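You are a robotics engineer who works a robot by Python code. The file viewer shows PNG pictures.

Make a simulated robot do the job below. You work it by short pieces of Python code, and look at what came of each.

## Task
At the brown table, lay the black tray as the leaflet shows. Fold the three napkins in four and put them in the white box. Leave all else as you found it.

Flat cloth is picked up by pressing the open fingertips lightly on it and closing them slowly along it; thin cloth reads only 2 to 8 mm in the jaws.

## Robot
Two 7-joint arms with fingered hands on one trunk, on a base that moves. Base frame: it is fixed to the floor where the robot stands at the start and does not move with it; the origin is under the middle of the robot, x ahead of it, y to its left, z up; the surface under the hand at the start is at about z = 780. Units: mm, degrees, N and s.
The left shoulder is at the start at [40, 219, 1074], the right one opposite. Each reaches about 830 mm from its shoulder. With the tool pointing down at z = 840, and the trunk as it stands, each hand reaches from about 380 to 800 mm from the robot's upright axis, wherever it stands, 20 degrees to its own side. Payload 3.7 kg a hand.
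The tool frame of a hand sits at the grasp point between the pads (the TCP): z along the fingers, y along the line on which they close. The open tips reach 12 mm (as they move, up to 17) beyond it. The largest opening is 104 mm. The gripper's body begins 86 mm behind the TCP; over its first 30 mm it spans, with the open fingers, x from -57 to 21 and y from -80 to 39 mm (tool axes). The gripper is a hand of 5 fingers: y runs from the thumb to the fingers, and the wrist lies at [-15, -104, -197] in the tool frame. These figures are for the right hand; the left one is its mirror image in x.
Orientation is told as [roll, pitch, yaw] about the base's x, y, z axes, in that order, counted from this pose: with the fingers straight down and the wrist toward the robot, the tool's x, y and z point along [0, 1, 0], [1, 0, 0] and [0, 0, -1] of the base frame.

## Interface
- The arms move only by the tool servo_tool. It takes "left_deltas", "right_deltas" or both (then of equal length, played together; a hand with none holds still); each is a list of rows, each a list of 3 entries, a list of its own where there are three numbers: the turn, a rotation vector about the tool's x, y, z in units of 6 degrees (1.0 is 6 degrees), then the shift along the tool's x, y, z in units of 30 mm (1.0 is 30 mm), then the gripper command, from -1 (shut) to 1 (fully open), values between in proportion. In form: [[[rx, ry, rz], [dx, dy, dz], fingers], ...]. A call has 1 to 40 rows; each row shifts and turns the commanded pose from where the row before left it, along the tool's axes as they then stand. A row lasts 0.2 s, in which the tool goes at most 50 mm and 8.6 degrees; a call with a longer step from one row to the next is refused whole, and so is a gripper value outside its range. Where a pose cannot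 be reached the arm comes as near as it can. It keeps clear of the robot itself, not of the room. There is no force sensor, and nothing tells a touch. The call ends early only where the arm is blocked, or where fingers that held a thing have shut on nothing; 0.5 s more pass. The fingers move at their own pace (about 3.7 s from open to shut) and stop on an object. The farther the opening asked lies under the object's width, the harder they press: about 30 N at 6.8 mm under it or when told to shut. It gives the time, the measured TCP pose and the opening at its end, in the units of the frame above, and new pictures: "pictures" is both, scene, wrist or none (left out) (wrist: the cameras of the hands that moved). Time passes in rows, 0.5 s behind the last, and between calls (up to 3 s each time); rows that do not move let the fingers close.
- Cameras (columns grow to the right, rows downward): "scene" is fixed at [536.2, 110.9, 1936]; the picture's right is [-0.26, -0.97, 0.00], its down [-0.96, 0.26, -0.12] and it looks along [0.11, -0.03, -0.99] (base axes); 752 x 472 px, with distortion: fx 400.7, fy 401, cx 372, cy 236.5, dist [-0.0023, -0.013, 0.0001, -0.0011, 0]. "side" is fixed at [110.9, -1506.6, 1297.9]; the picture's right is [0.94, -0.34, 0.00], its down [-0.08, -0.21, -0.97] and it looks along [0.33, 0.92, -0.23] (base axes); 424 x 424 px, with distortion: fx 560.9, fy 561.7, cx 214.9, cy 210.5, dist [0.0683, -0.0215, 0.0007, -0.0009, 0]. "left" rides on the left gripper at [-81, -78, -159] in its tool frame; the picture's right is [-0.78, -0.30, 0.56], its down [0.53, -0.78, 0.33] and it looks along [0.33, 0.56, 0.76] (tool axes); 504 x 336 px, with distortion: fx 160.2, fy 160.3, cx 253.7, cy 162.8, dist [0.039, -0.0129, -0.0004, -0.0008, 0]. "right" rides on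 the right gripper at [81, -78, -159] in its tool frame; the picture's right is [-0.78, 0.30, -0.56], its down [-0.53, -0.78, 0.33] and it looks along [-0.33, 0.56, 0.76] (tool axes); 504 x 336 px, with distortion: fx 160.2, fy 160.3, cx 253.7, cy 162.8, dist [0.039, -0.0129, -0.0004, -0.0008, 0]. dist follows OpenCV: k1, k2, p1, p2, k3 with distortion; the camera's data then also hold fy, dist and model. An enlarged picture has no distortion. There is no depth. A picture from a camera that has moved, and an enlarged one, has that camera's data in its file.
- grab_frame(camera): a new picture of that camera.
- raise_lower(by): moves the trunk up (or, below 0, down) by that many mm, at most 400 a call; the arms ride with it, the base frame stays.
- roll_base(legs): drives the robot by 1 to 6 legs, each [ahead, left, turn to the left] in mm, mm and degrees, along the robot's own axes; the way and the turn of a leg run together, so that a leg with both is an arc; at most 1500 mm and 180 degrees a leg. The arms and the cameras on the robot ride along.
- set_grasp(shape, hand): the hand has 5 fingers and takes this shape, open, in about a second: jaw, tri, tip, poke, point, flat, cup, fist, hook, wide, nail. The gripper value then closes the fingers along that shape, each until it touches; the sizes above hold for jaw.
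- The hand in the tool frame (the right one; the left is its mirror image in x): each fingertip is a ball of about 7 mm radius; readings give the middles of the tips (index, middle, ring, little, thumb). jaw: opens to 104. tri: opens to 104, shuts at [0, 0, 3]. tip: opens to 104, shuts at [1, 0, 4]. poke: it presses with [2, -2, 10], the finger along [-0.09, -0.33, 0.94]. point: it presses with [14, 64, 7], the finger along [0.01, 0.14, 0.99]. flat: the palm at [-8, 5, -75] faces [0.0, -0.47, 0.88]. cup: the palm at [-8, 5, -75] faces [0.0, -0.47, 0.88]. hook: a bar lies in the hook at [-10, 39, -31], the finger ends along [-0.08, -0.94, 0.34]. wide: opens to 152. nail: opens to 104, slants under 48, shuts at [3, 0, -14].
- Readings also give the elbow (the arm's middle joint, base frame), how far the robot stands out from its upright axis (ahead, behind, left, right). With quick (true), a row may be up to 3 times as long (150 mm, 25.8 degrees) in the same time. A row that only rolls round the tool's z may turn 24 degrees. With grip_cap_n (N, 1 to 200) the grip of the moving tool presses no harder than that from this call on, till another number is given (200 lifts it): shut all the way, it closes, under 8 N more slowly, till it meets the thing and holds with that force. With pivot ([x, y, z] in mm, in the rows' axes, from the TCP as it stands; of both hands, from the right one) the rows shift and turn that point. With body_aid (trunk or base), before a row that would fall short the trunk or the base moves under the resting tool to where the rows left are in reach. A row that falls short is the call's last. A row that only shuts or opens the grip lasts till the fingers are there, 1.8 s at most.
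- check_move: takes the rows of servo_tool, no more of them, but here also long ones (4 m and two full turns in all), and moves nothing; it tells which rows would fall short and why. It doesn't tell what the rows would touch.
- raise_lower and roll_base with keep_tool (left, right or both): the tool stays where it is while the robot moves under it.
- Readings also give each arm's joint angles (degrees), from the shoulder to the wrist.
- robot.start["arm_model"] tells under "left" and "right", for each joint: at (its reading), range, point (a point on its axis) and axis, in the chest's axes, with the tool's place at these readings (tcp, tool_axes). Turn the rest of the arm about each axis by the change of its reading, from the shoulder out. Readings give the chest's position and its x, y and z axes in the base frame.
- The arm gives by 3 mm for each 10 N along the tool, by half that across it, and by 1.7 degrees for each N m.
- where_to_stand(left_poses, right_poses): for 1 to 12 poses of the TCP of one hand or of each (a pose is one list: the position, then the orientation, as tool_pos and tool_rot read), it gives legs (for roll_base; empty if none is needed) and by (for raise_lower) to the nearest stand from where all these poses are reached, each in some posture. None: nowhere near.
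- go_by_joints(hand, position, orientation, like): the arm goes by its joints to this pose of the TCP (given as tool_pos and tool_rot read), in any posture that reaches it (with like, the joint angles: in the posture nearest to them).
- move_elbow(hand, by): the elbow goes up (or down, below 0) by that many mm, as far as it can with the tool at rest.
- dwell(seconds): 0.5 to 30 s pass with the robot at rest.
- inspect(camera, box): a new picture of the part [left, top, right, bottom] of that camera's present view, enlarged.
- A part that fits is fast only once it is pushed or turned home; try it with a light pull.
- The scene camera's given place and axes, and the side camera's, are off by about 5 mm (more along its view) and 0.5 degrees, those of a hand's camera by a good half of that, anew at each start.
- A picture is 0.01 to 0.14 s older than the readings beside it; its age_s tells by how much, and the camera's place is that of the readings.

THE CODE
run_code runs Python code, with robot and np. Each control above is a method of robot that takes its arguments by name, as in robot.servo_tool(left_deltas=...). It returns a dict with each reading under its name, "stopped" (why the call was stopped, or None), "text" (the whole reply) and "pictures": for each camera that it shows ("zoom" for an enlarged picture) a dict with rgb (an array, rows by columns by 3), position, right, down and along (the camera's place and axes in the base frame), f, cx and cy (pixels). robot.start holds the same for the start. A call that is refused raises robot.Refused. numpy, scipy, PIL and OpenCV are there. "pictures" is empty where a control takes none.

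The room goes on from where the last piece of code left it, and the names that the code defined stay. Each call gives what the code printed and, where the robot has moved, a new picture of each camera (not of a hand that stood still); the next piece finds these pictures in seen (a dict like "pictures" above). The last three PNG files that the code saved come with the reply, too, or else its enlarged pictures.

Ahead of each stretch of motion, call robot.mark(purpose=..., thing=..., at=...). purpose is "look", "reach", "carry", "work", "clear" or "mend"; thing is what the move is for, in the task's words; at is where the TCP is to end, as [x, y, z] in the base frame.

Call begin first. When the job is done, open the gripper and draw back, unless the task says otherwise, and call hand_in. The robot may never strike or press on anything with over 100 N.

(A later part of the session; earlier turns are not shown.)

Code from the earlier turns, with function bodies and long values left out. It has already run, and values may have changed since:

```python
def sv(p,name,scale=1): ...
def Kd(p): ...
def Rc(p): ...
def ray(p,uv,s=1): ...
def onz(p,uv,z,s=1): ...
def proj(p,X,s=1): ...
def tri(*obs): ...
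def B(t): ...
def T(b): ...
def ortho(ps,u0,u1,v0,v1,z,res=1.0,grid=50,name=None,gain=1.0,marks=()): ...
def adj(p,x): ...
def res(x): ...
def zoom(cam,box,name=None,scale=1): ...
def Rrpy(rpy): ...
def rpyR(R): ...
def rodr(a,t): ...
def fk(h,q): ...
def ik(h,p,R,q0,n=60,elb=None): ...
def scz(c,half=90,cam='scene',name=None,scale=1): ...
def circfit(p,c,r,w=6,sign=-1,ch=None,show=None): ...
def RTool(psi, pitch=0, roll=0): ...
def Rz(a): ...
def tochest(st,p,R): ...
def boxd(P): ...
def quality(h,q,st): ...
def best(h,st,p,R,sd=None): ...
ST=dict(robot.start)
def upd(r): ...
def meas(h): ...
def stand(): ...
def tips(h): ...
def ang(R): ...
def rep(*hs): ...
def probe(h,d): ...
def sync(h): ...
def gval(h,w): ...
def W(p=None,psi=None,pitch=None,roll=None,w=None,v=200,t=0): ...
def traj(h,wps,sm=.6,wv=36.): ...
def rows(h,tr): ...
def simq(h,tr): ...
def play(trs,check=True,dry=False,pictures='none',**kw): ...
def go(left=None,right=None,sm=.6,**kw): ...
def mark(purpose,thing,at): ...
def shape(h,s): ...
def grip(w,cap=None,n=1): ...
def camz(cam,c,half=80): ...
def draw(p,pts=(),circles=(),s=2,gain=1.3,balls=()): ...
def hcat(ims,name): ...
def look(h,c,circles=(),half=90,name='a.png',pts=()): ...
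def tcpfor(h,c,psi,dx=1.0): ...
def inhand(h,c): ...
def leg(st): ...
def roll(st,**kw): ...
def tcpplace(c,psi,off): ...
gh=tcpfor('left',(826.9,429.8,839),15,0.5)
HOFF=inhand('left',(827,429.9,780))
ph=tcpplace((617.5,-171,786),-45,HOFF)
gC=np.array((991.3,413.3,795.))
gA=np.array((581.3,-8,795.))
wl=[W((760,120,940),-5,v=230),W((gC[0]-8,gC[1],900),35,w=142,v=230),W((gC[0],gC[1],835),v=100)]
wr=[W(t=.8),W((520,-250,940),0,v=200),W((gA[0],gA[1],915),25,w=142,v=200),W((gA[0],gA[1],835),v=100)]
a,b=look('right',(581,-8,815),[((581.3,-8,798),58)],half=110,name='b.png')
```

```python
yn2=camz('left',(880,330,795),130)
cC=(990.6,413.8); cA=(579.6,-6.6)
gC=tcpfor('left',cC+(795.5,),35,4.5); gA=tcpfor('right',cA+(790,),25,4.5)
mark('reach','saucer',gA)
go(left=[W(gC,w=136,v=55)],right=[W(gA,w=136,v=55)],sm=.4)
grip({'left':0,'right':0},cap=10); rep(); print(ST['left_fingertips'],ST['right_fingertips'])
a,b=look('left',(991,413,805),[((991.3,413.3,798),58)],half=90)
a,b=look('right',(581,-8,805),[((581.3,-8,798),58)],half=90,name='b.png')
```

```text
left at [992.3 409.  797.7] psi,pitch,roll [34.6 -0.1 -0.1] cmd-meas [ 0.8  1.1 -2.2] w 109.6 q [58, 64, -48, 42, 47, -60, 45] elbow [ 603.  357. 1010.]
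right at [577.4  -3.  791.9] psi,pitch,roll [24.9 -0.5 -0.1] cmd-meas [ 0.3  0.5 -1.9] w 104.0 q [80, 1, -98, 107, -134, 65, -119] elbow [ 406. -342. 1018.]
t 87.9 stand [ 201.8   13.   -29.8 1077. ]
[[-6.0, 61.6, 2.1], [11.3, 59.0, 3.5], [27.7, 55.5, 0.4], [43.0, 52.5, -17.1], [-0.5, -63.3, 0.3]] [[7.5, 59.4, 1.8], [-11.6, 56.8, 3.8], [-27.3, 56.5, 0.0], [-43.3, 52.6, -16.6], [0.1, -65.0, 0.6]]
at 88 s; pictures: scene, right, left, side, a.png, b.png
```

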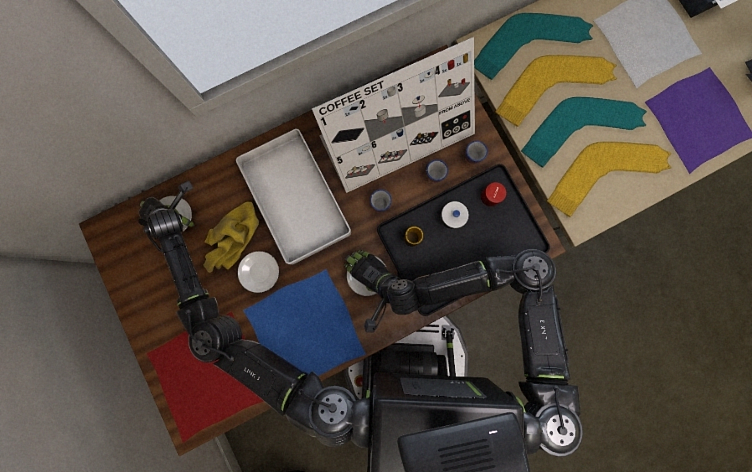

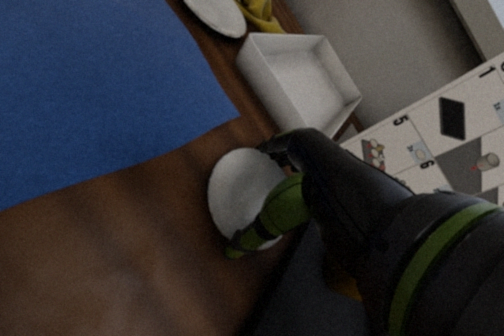

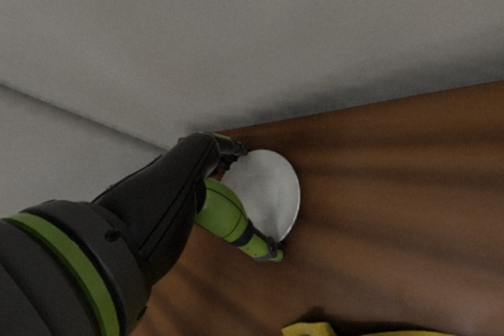

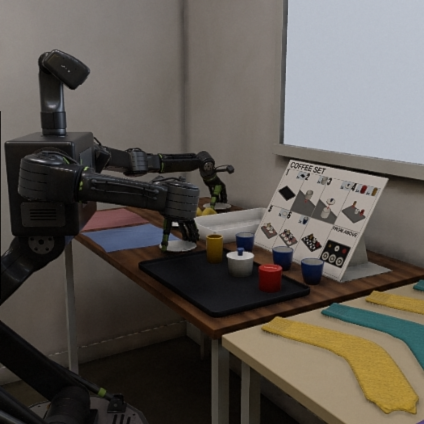

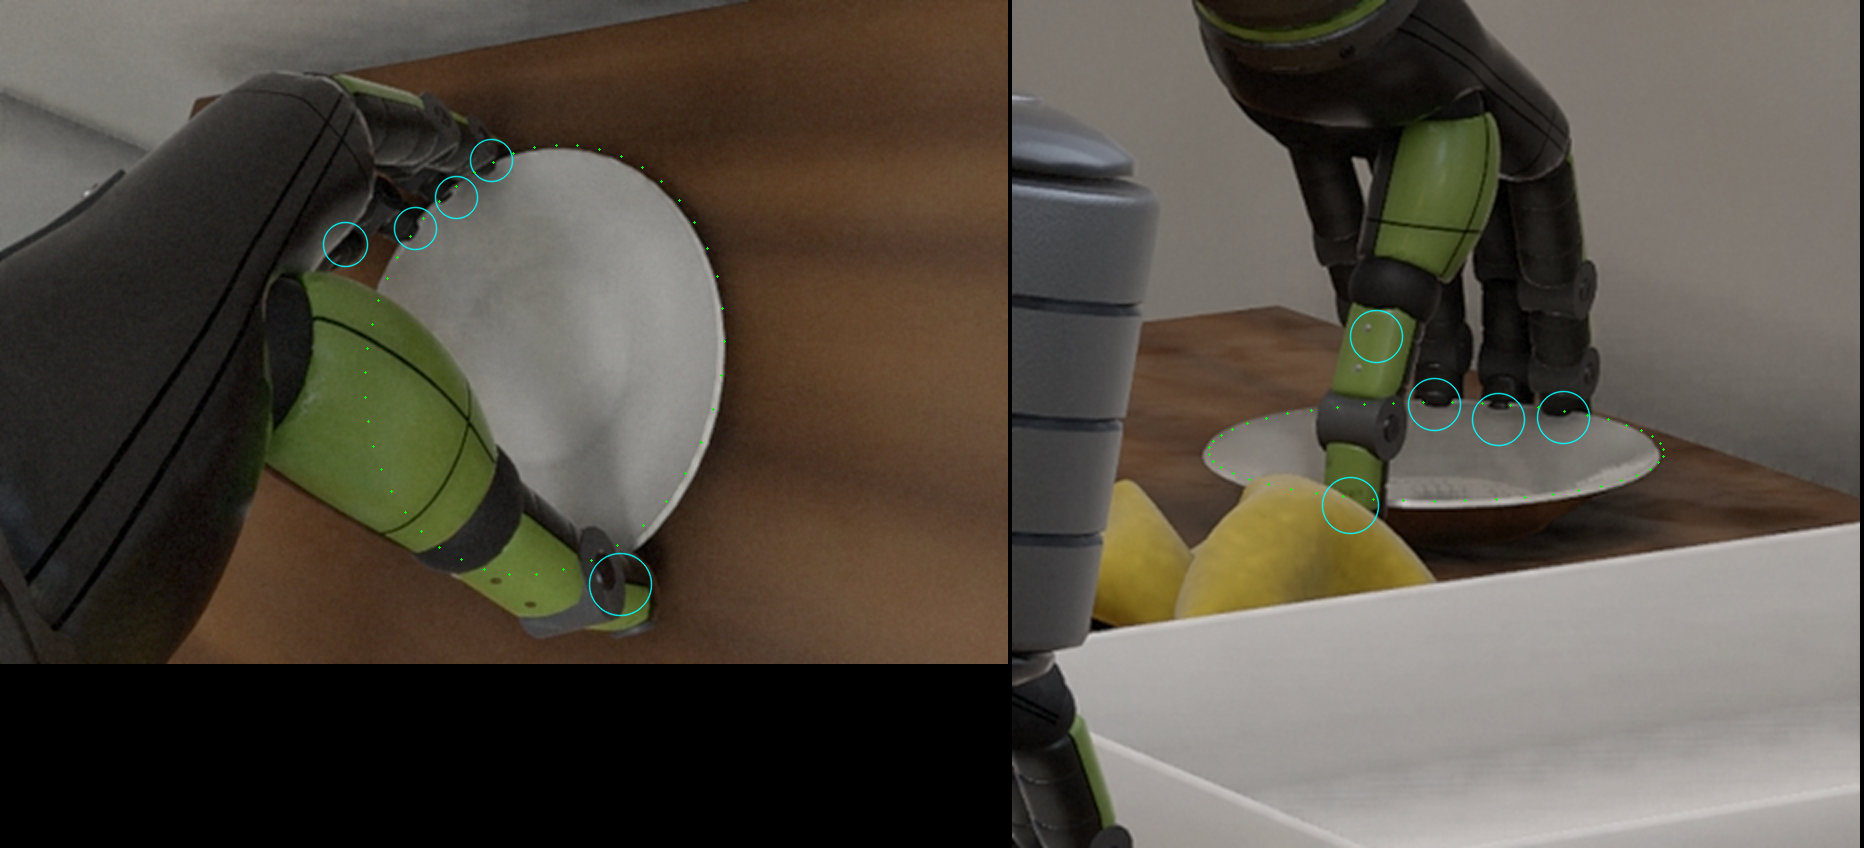

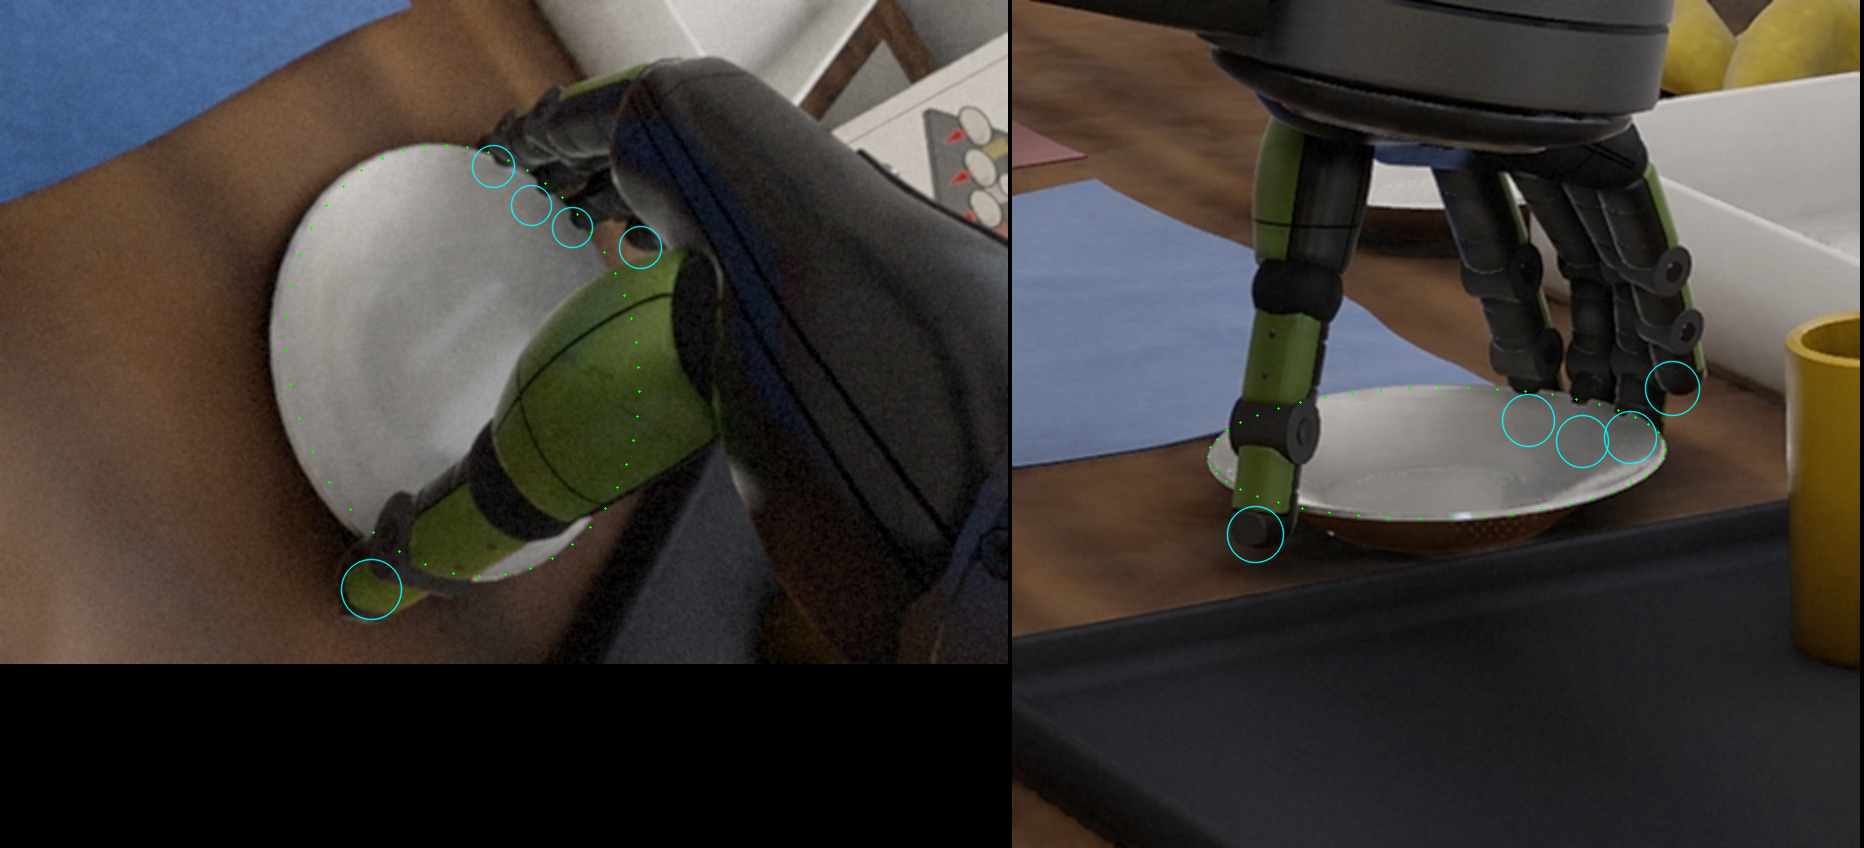

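```python
COFF=inhand('left',(989.8,413.3,780)); AOFF=inhand('right',(578.6,-6.6,780)); print(COFF,AOFF)
pA=tcpplace((480,-431,786),-35,AOFF)
mark('carry','saucer',pA)
go(left=[W((None,None,820),v=45)],right=[W((None,None,815),v=45)],sm=.4); rep(); print(ST['left_fingertips'],ST['right_fingertips'])
def held(h,off,dz): p,R=meas(h); return p+R@off+[0,0,dz]
a,b=look('left',(991,413,825),[(held('left',COFF,18),58)],half=90)
print(held('left',COFF,18),circfit(a,held('left',COFF,18),58,5))
a,b=look('right',(581,-8,825),[(held('right',AOFF,18),58)],half=90,name='b.png')
print(held('right',AOFF,18),circfit(a,held('right',AOFF,18),58,5))
```

```text
[ 5.   0.4 17.7] [-3.8 -0.3 11.9]
STOPPED stopped in row 5 (right hand): the held thing left the tool; the commanded pose is now the measured one
t: 89.1
left_tool_pos: [884.9, 609.8, 819.6]
left_tool_rot: [-0.1, 0.0, 46.8]
left_grip_width: 107.5
left_shape: wide
left_fingertips: [[-6.0, 61.6, 2.1], [11.5, 58.8, 4.5], [26.8, 55.7, 0.2], [43.3, 52.6, -16.7], [-0.4, -63.5, -0.1]]
left_joint angles: [60.3, 65.6, -47.4, 44.2, 46.1, -63.2, 44.0]
left_elbow: [513.0, 479.9, 1018.2]
right_tool_pos: [565.6, 119.9, 815.1]
right_tool_rot: [-0.1, 0.3, 37.0]
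right_grip_width: 81.8
right_shape: wide
right_fingertips: [[5.9, 48.5, 4.1], [-11.9, 46.7, 3.9], [-26.7, 47.9, 0.0], [-42.8, 48.6, -14.6], [-0.1, -46.5, 2.3]]
right_joint angles: [82.1, 1.0, -95.6, 108.4, -130.9, 66.5, -119.3]
right_elbow: [471.2, -249.0, 1032.0]
left joints allow a turn about the tool's z of: [40.0, -30.0]
right joints allow a turn about the tool's z of: [80.0, -30.0]
trunk travel left (down, up): [-315.0, 157.0]
robot x, y, heading: [194.6, 55.5, -17.6]
stands out: [530.0, 390.0, 820.0, 270.0]
chest position: [198.6, 56.7, 1077.0]
chest axes: [[0.9525, -0.3044, -0.0016], [0.3044, 0.9525, -0.0032], [0.0025, 0.0025, 1.0]]
stopped in row 5 (right hand): the held thing left the tool; the commanded pose is now the measured one
Traceback (most recent call last):
  File "code32", line 5, in <module>
    go(left=[W((None,None,820),v=45)],right=[W((None,None,815),v=45)],sm=.4); rep(); print(ST['left_fingertips'],ST['right_fingertips'])
    ~~^^^^^^^^^^^^^^^^^^^^^^^^^^^^^^^^^^^^^^^^^^^^^^^^^^^^^^^^^^^^^^^^^^^^^^
  File "code15", line 57, in go
    return play({h:traj(h,w,sm) for h,w in (('left',left),('right',right)) if w},**kw)
  File "code15", line 54, in play
    raise RuntimeError('stopped')
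RuntimeError: stopped
at 90 s; pictures: scene, right, left, side
```

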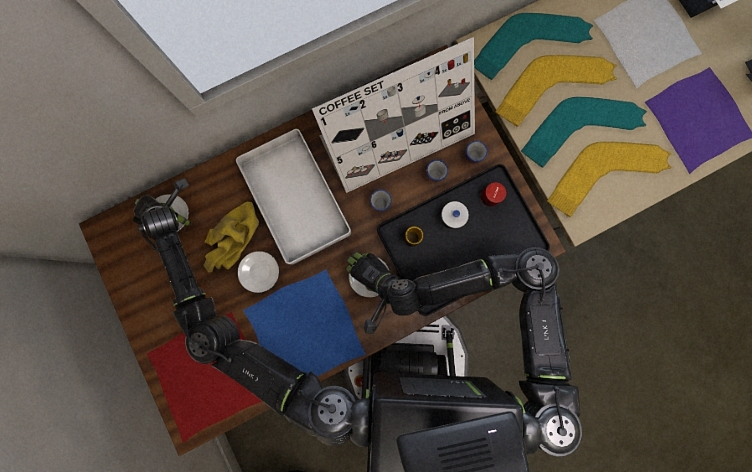

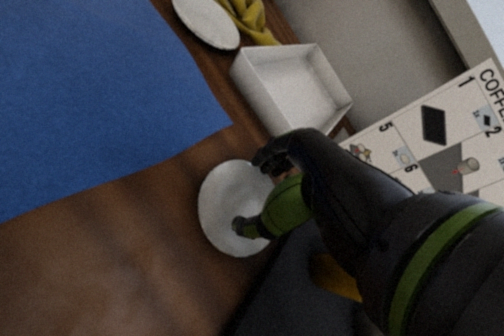

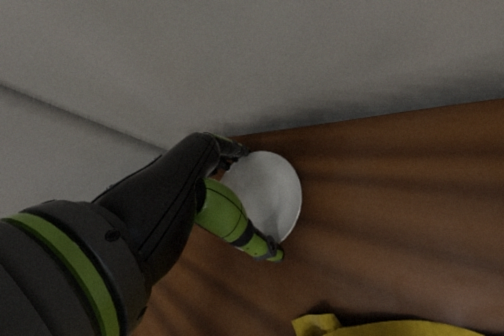

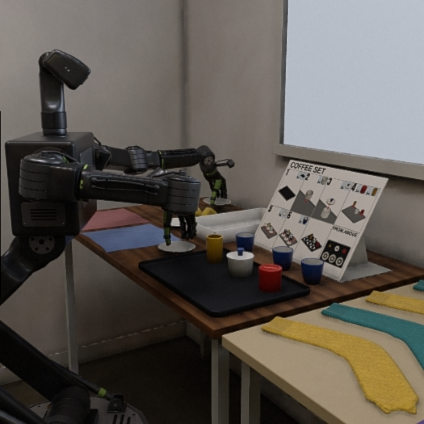

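```python
def held(h,off,dz): p,R=meas(h); return p+R@off+[0,0,dz]
r=upd(robot.grab_frame(camera='left')); print(r['text'])
rep()
a,b=look('left',(991,413,825),[(held('left',COFF,18),58)],half=80)
print(held('left',COFF,18),circfit(a,held('left',COFF,18),58,5))
a,b=look('right',(581,-8,805),[((581.3,-8,798),58)],half=80,name='b.png')
print(circfit(a,(579,-8,798),58,8))
```

```text
taken
left at [993.8 409.  819.6] psi,pitch,roll [34.6 -0.  -0.1] cmd-meas [-0.2 -0.2  0.6] w 107.5 q [60, 66, -47, 44, 46, -63, 44] elbow [ 603.  361. 1018.]
right at [578.2  -2.3 815.1] psi,pitch,roll [24.8 -0.3 -0.1] cmd-meas [-3.9 -1.4 -0.7] w 81.8 q [82, 1, -96, 108, -131, 66, -119] elbow [ 408. -343. 1032.]
t 89.1 stand [ 201.9   13.1  -29.8 1077. ]
[991.3 413.3 819.9] (array([988.4, 412.8, 819.9]), np.float64(118.5), 0.53)
(array([571.9, -10.4, 798. ]), np.float64(115.9), 0.11)
at 92 s; pictures: a.png, b.png
```

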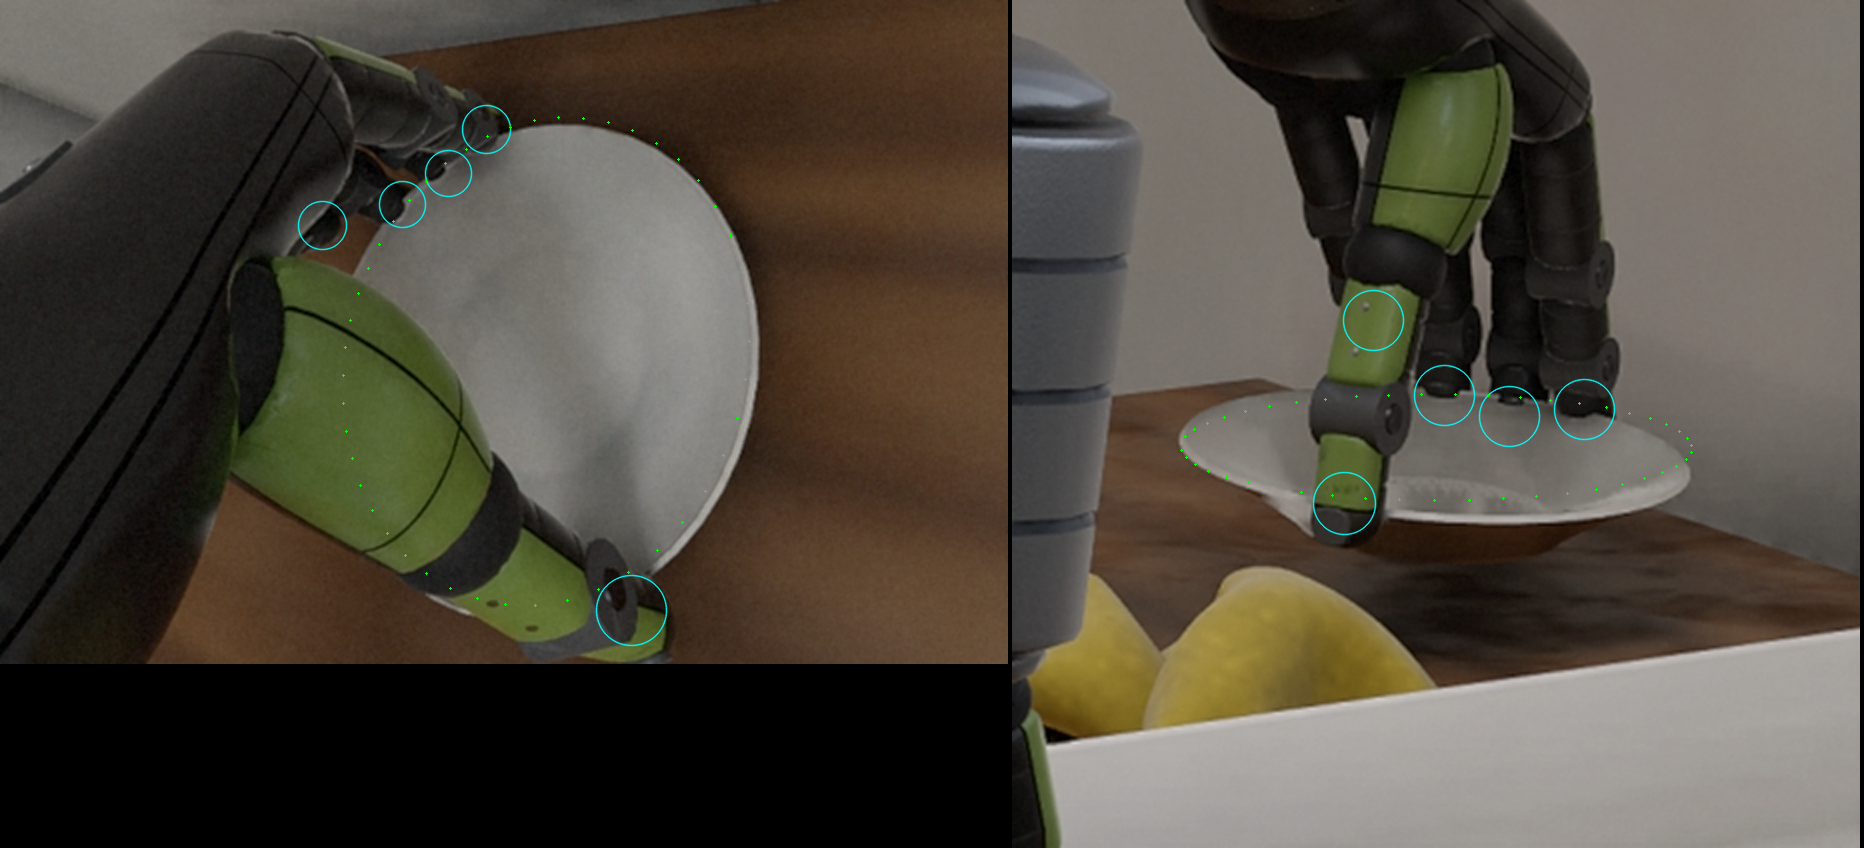

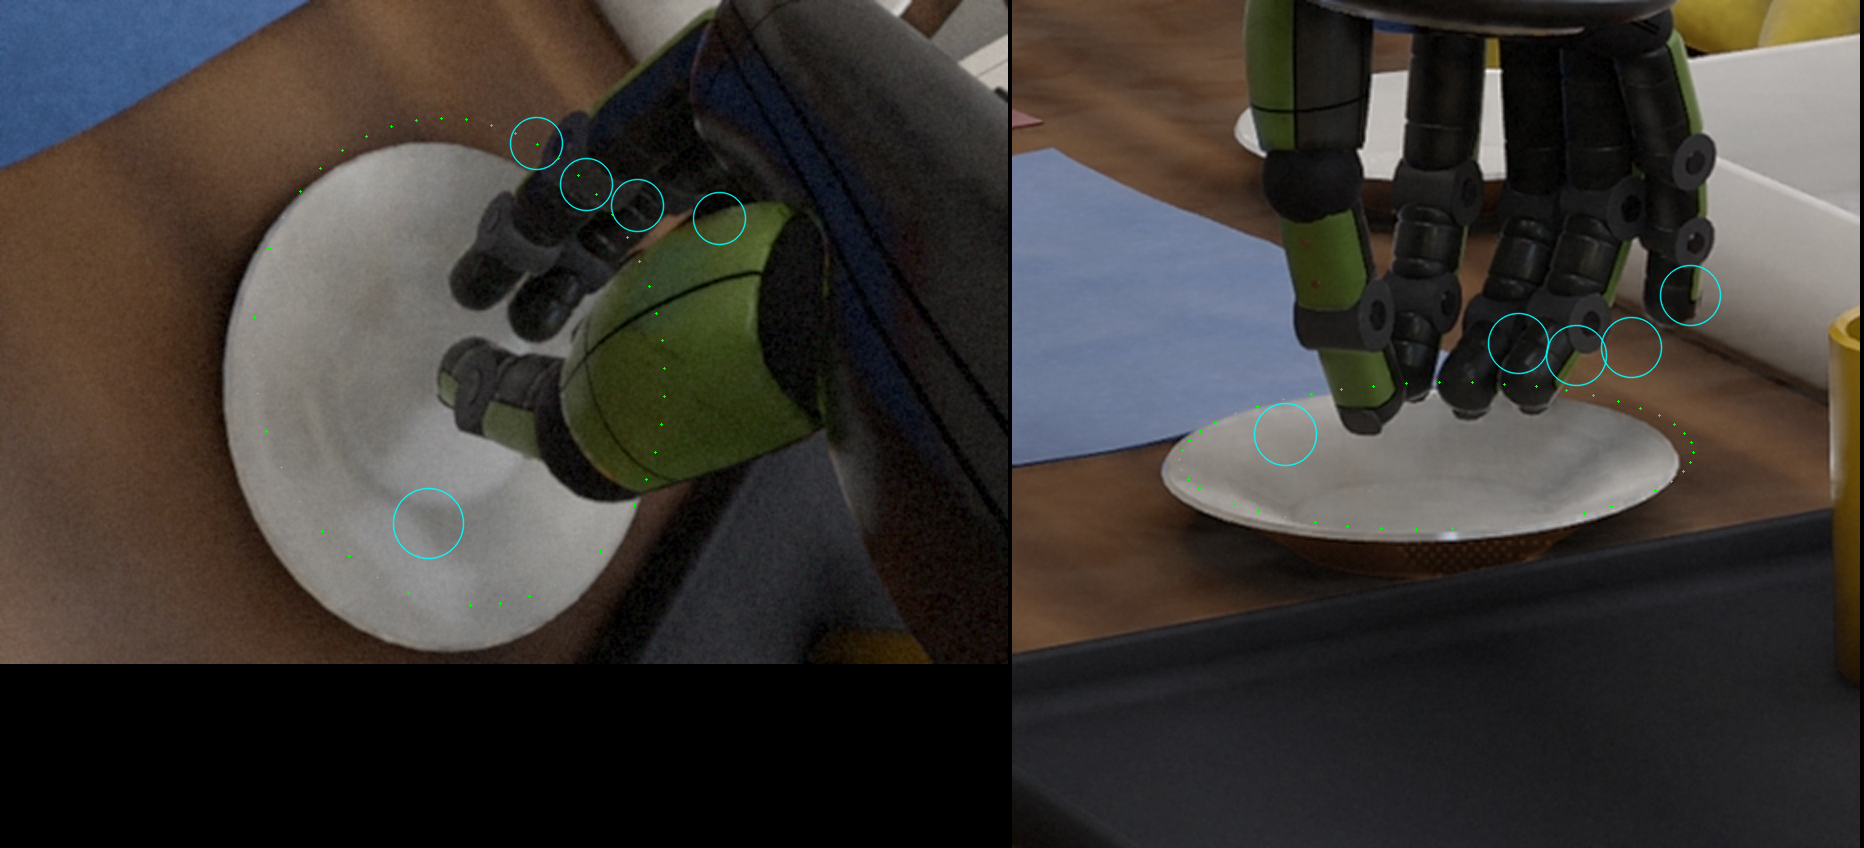

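```python
upd(robot.dwell(seconds=.5)); sync('left'); sync('right'); rep()
cA=(572.3,-10.8); gA=tcpfor('right',cA+(785.5,),25,4.5)
mark('mend','saucer',gA)
go(left=[W((None,None,799),v=35)],right=[W(w=138)],sm=.4)
grip({'left':130,'right':138},n=2); rep()
a=camz('left',(990,413,798),90); cc=circfit(a,(989,413,798),58,6); print(cc)
a,b=look('left',(991,413,805),[(cc[0],58)],half=80)
```

```text
left at [993.7 409.2 819.3] psi,pitch,roll [34.6 -0.  -0.1] cmd-meas [ 0.3 -0.5  0.9] w 106.7 q [60, 66, -47, 44, 46, -63, 44] elbow [ 603.  361. 1018.]
right at [578.2  -2.3 814.9] psi,pitch,roll [24.8 -0.3 -0.1] cmd-meas [-0.8  0.2  0.1] w 0.0 q [82, 1, -96, 108, -131, 66, -119] elbow [ 408. -343. 1032.]
t 92.8 stand [ 201.9   13.1  -29.8 1077. ]
left at [994.1 409.1 798.7] psi,pitch,roll [34.6 -0.  -0.1] cmd-meas [-0.  -0.3  0.3] w 129.9 q [58, 64, -47, 42, 46, -60, 44] elbow [ 603.  357. 1010.]
right at [578.1  -2.4 814.9] psi,pitch,roll [24.8 -0.3 -0.1] cmd-meas [-0.7  0.3  0.1] w 139.3 q [82, 1, -96, 108, -131, 66, -119] elbow [ 408. -343. 1032.]
t 95.7 stand [ 201.9   13.1  -29.8 1077. ]
(array([988.9, 415. , 798. ]), np.float64(119.8), 0.26)
at 96 s; pictures: scene, right, left, side, a.png
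```

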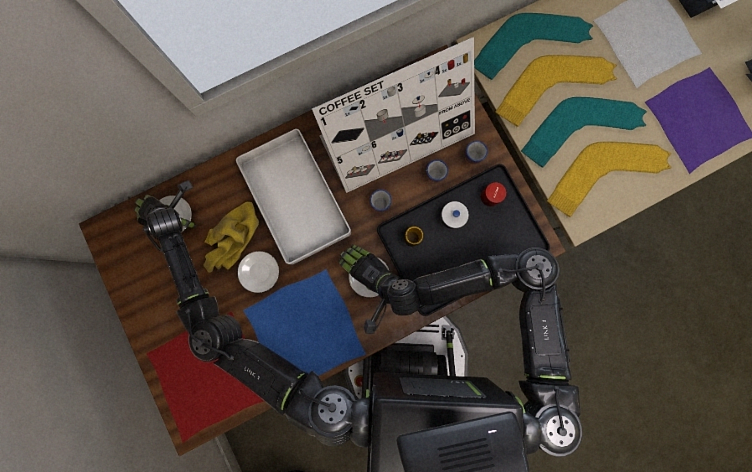

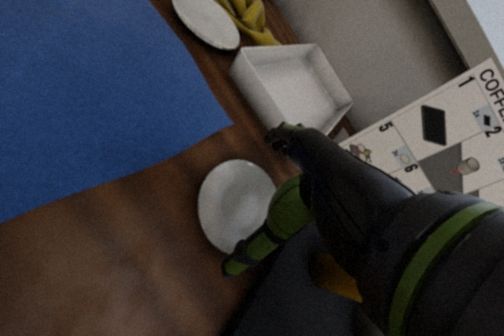

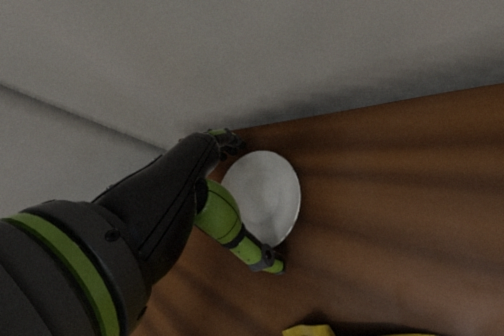

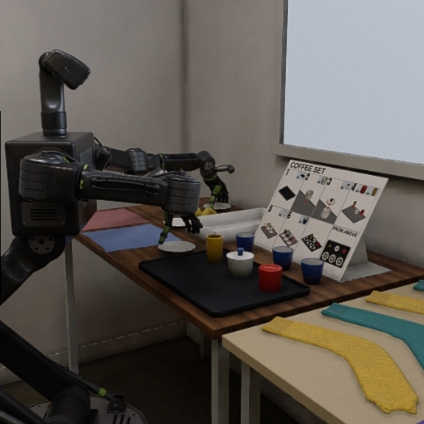

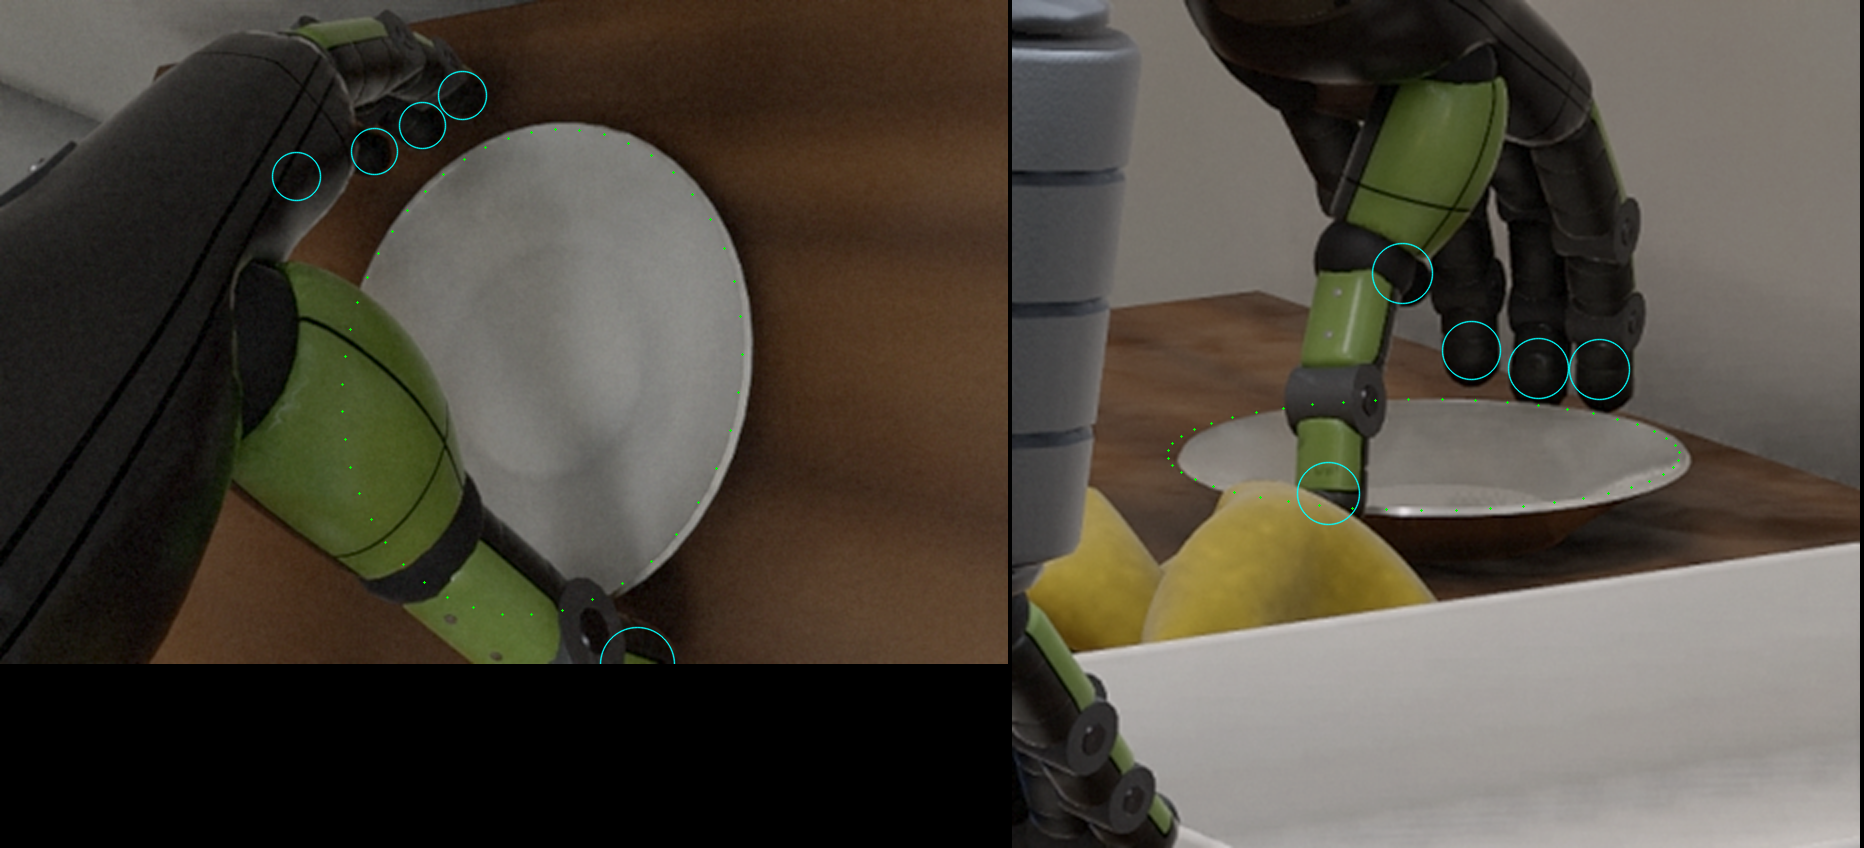

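```python
gC=tcpfor('left',(990.5,413.6,791.5),35,4.0); gA=tcpfor('right',cA+(785,),25,4.0)
mark('mend','saucer',gA)
go(left=[W(gC,35,1.5,v=30)],right=[W((gA[0],gA[1],806),v=40),W(gA,25,1.5,w=132,v=40)],sm=.4)
grip({'left':0,'right':0},cap=12); rep(); print(ST['left_fingertips'],ST['right_fingertips'])
print(tips('left')[:,2],tips('right')[:,2])
a,b=look('left',(991,413,805),[((991,413.3,798),58)],half=80)
a,b=look('right',(574,-12,805),[((574.5,-12.5,798),58)],half=80,name='b.png')
```

```text
left at [991.7 409.8 793.2] psi,pitch,roll [35.2  1.4 -0.3] cmd-meas [ 1.1  0.5 -1.7] w 107.2 q [56, 65, -47, 44, 46, -59, 48] elbow [ 599.  361. 1007.]
right at [570.1  -7.6 787.2] psi,pitch,roll [25.   1.5  0.1] cmd-meas [ 0.5  0.5 -2.2] w 109.9 q [79, 3, -99, 110, -138, 64, -117] elbow [ 399. -351. 1012.]
t 100.3 stand [ 201.8   13.   -29.8 1077.1]
[[-6.7, 61.5, 2.9], [10.8, 54.5, 4.6], [27.2, 50.9, 0.2], [42.3, 57.2, -19.4], [-0.9, -64.6, -1.8]] [[5.7, 60.9, -0.5], [-10.6, 54.7, 2.5], [-28.7, 54.6, 0.2], [-43.5, 54.7, -17.5], [0.7, -63.2, -1.0]]
[791.8 789.9 794.1 813.8 793.4] [789.3 786.1 788.4 806.  786.5]
at 100 s; pictures: scene, right, left, side, a.png, b.png
```

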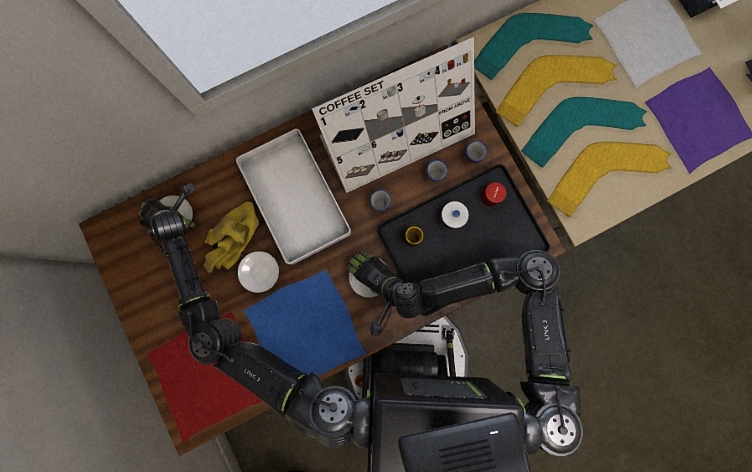

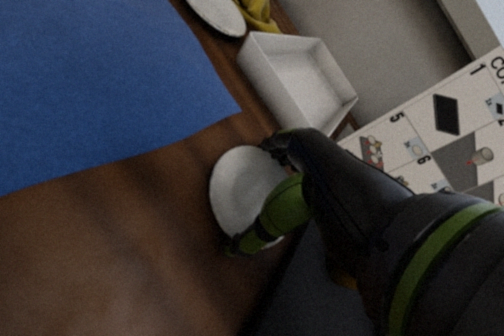

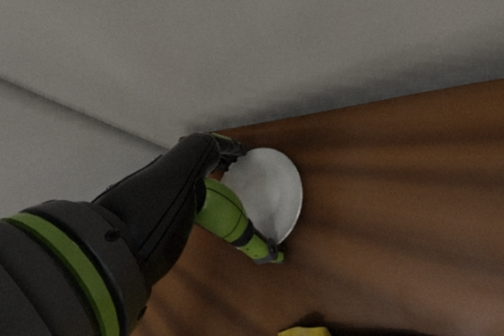

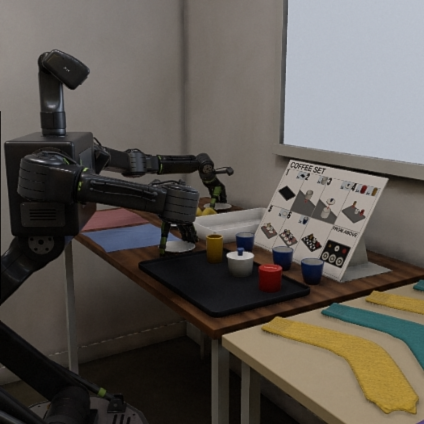

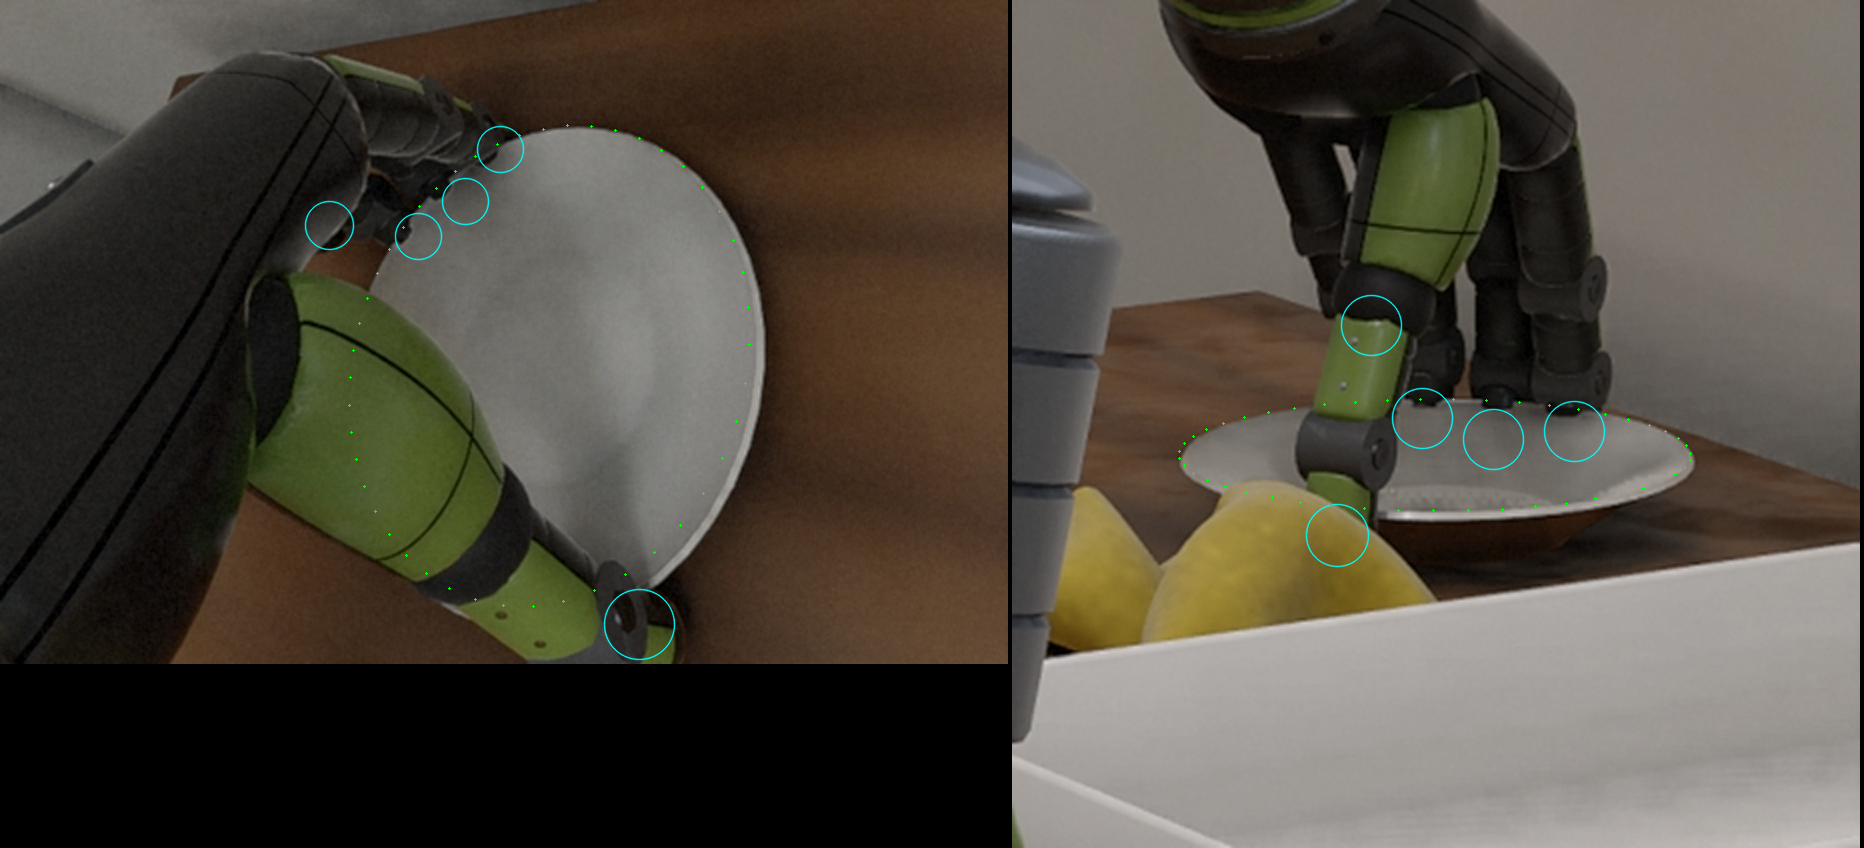

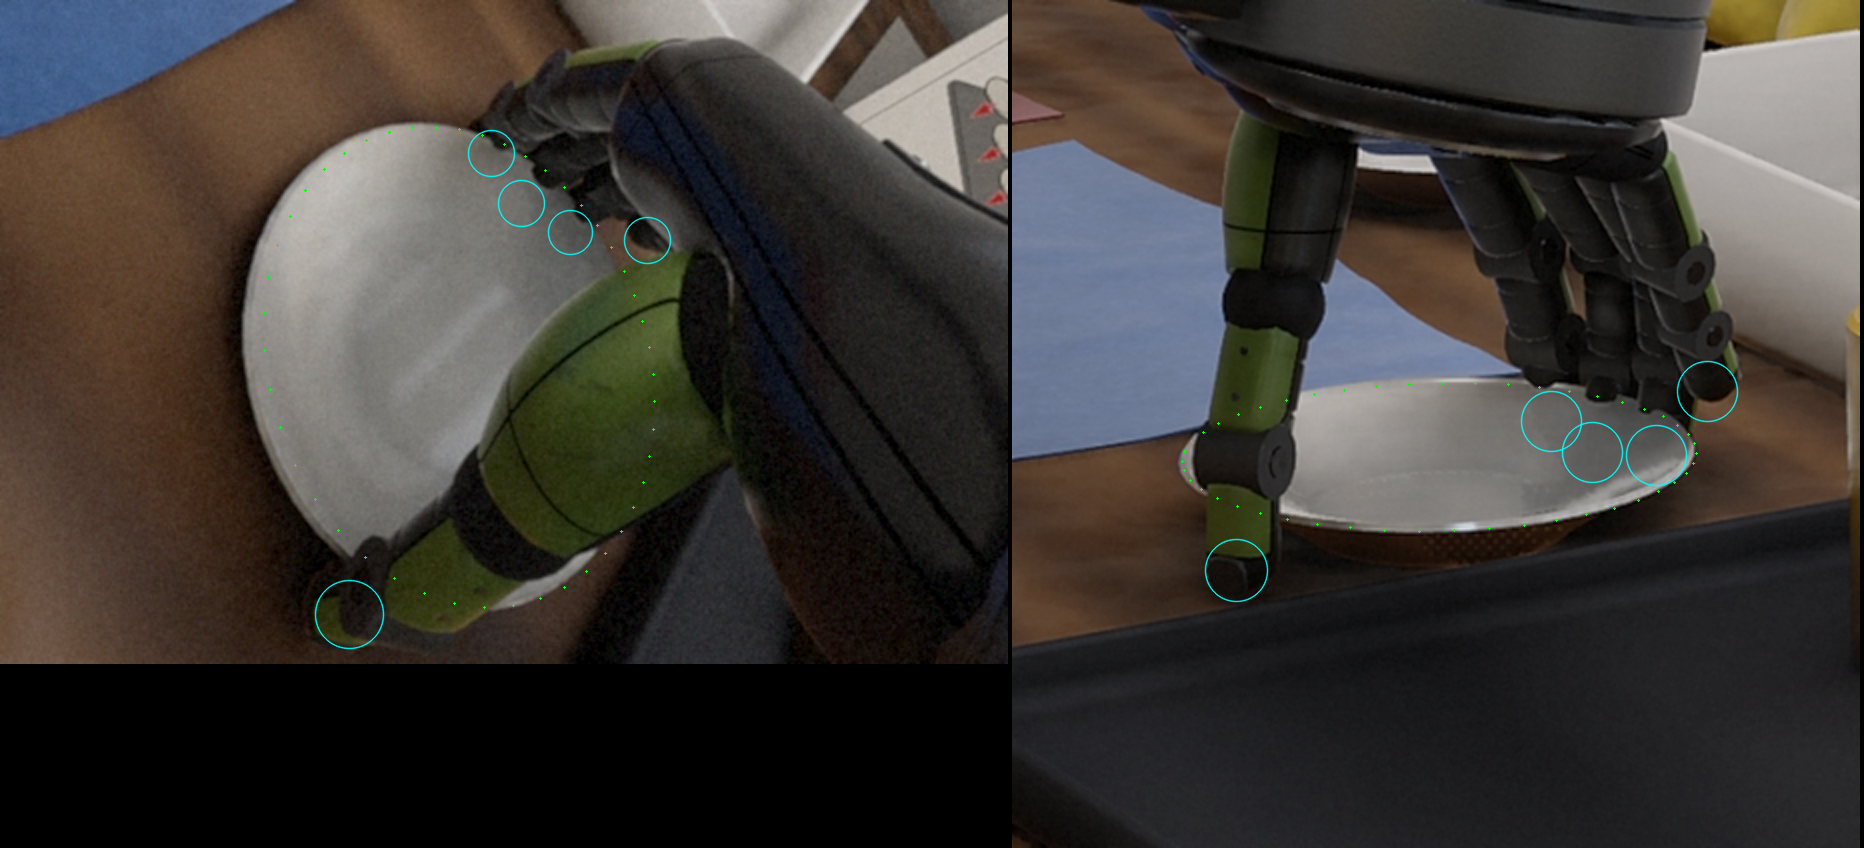

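```python
COFF=inhand('left',(989.5,412,780)); AOFF=inhand('right',(572.5,-10.8,780)); print(COFF,AOFF)
pA=tcpplace((480,-431,786),-35,AOFF)
mark('carry','saucer',pA)
go(left=[W((None,None,810),v=35)],right=[W((None,None,804),v=35)],sm=.4); rep(); print(ST['left_fingertips'],ST['right_fingertips'])
a,b=look('left',(991,413,820),[(held('left',COFF,18),58)],half=80)
print(held('left',COFF,18),circfit(a,held('left',COFF,18),58,5))
a,b=look('right',(575,-12,820),[(held('right',AOFF,18)+[2,-2,0],58)],half=80,name='b.png')
print(held('right',AOFF,18),circfit(a,held('right',AOFF,18),58,5))
```

```text
[ 3.1 -0.8 13.2] [-3.9  0.7  7.2]
left at [992.7 410.4 809.2] psi,pitch,roll [35.2  1.5 -0.2] cmd-meas [ 0.1 -0.1  0.8] w 106.9 q [57, 66, -47, 46, 45, -62, 47] elbow [ 598.  365. 1012.]
right at [570.8  -7.7 804. ] psi,pitch,roll [24.9  1.5  0. ] cmd-meas [-0.2  0.5  0. ] w 109.4 q [81, 3, -97, 111, -136, 65, -117] elbow [ 400. -353. 1023.]
t 101.8 stand [ 201.9   13.1  -29.8 1076.9]
[[-6.5, 58.1, 2.1], [10.8, 54.4, 4.4], [27.2, 50.9, 0.2], [42.9, 51.6, -17.2], [0.6, -65.5, -1.3]] [[5.7, 60.9, -0.5], [-11.5, 55.1, 3.9], [-28.7, 54.6, 0.2], [-43.5, 54.7, -17.5], [-0.2, -64.1, -1.0]]
[990.6 412.6 814. ] (array([988. , 410.9, 814. ]), np.float64(118.3), 0.35)
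[573.2 -10.9 814.8] (array([570.7, -10.3, 814.8]), np.float64(115.8), 0.38)
at 102 s; pictures: scene, right, left, side, a.png, b.png
```

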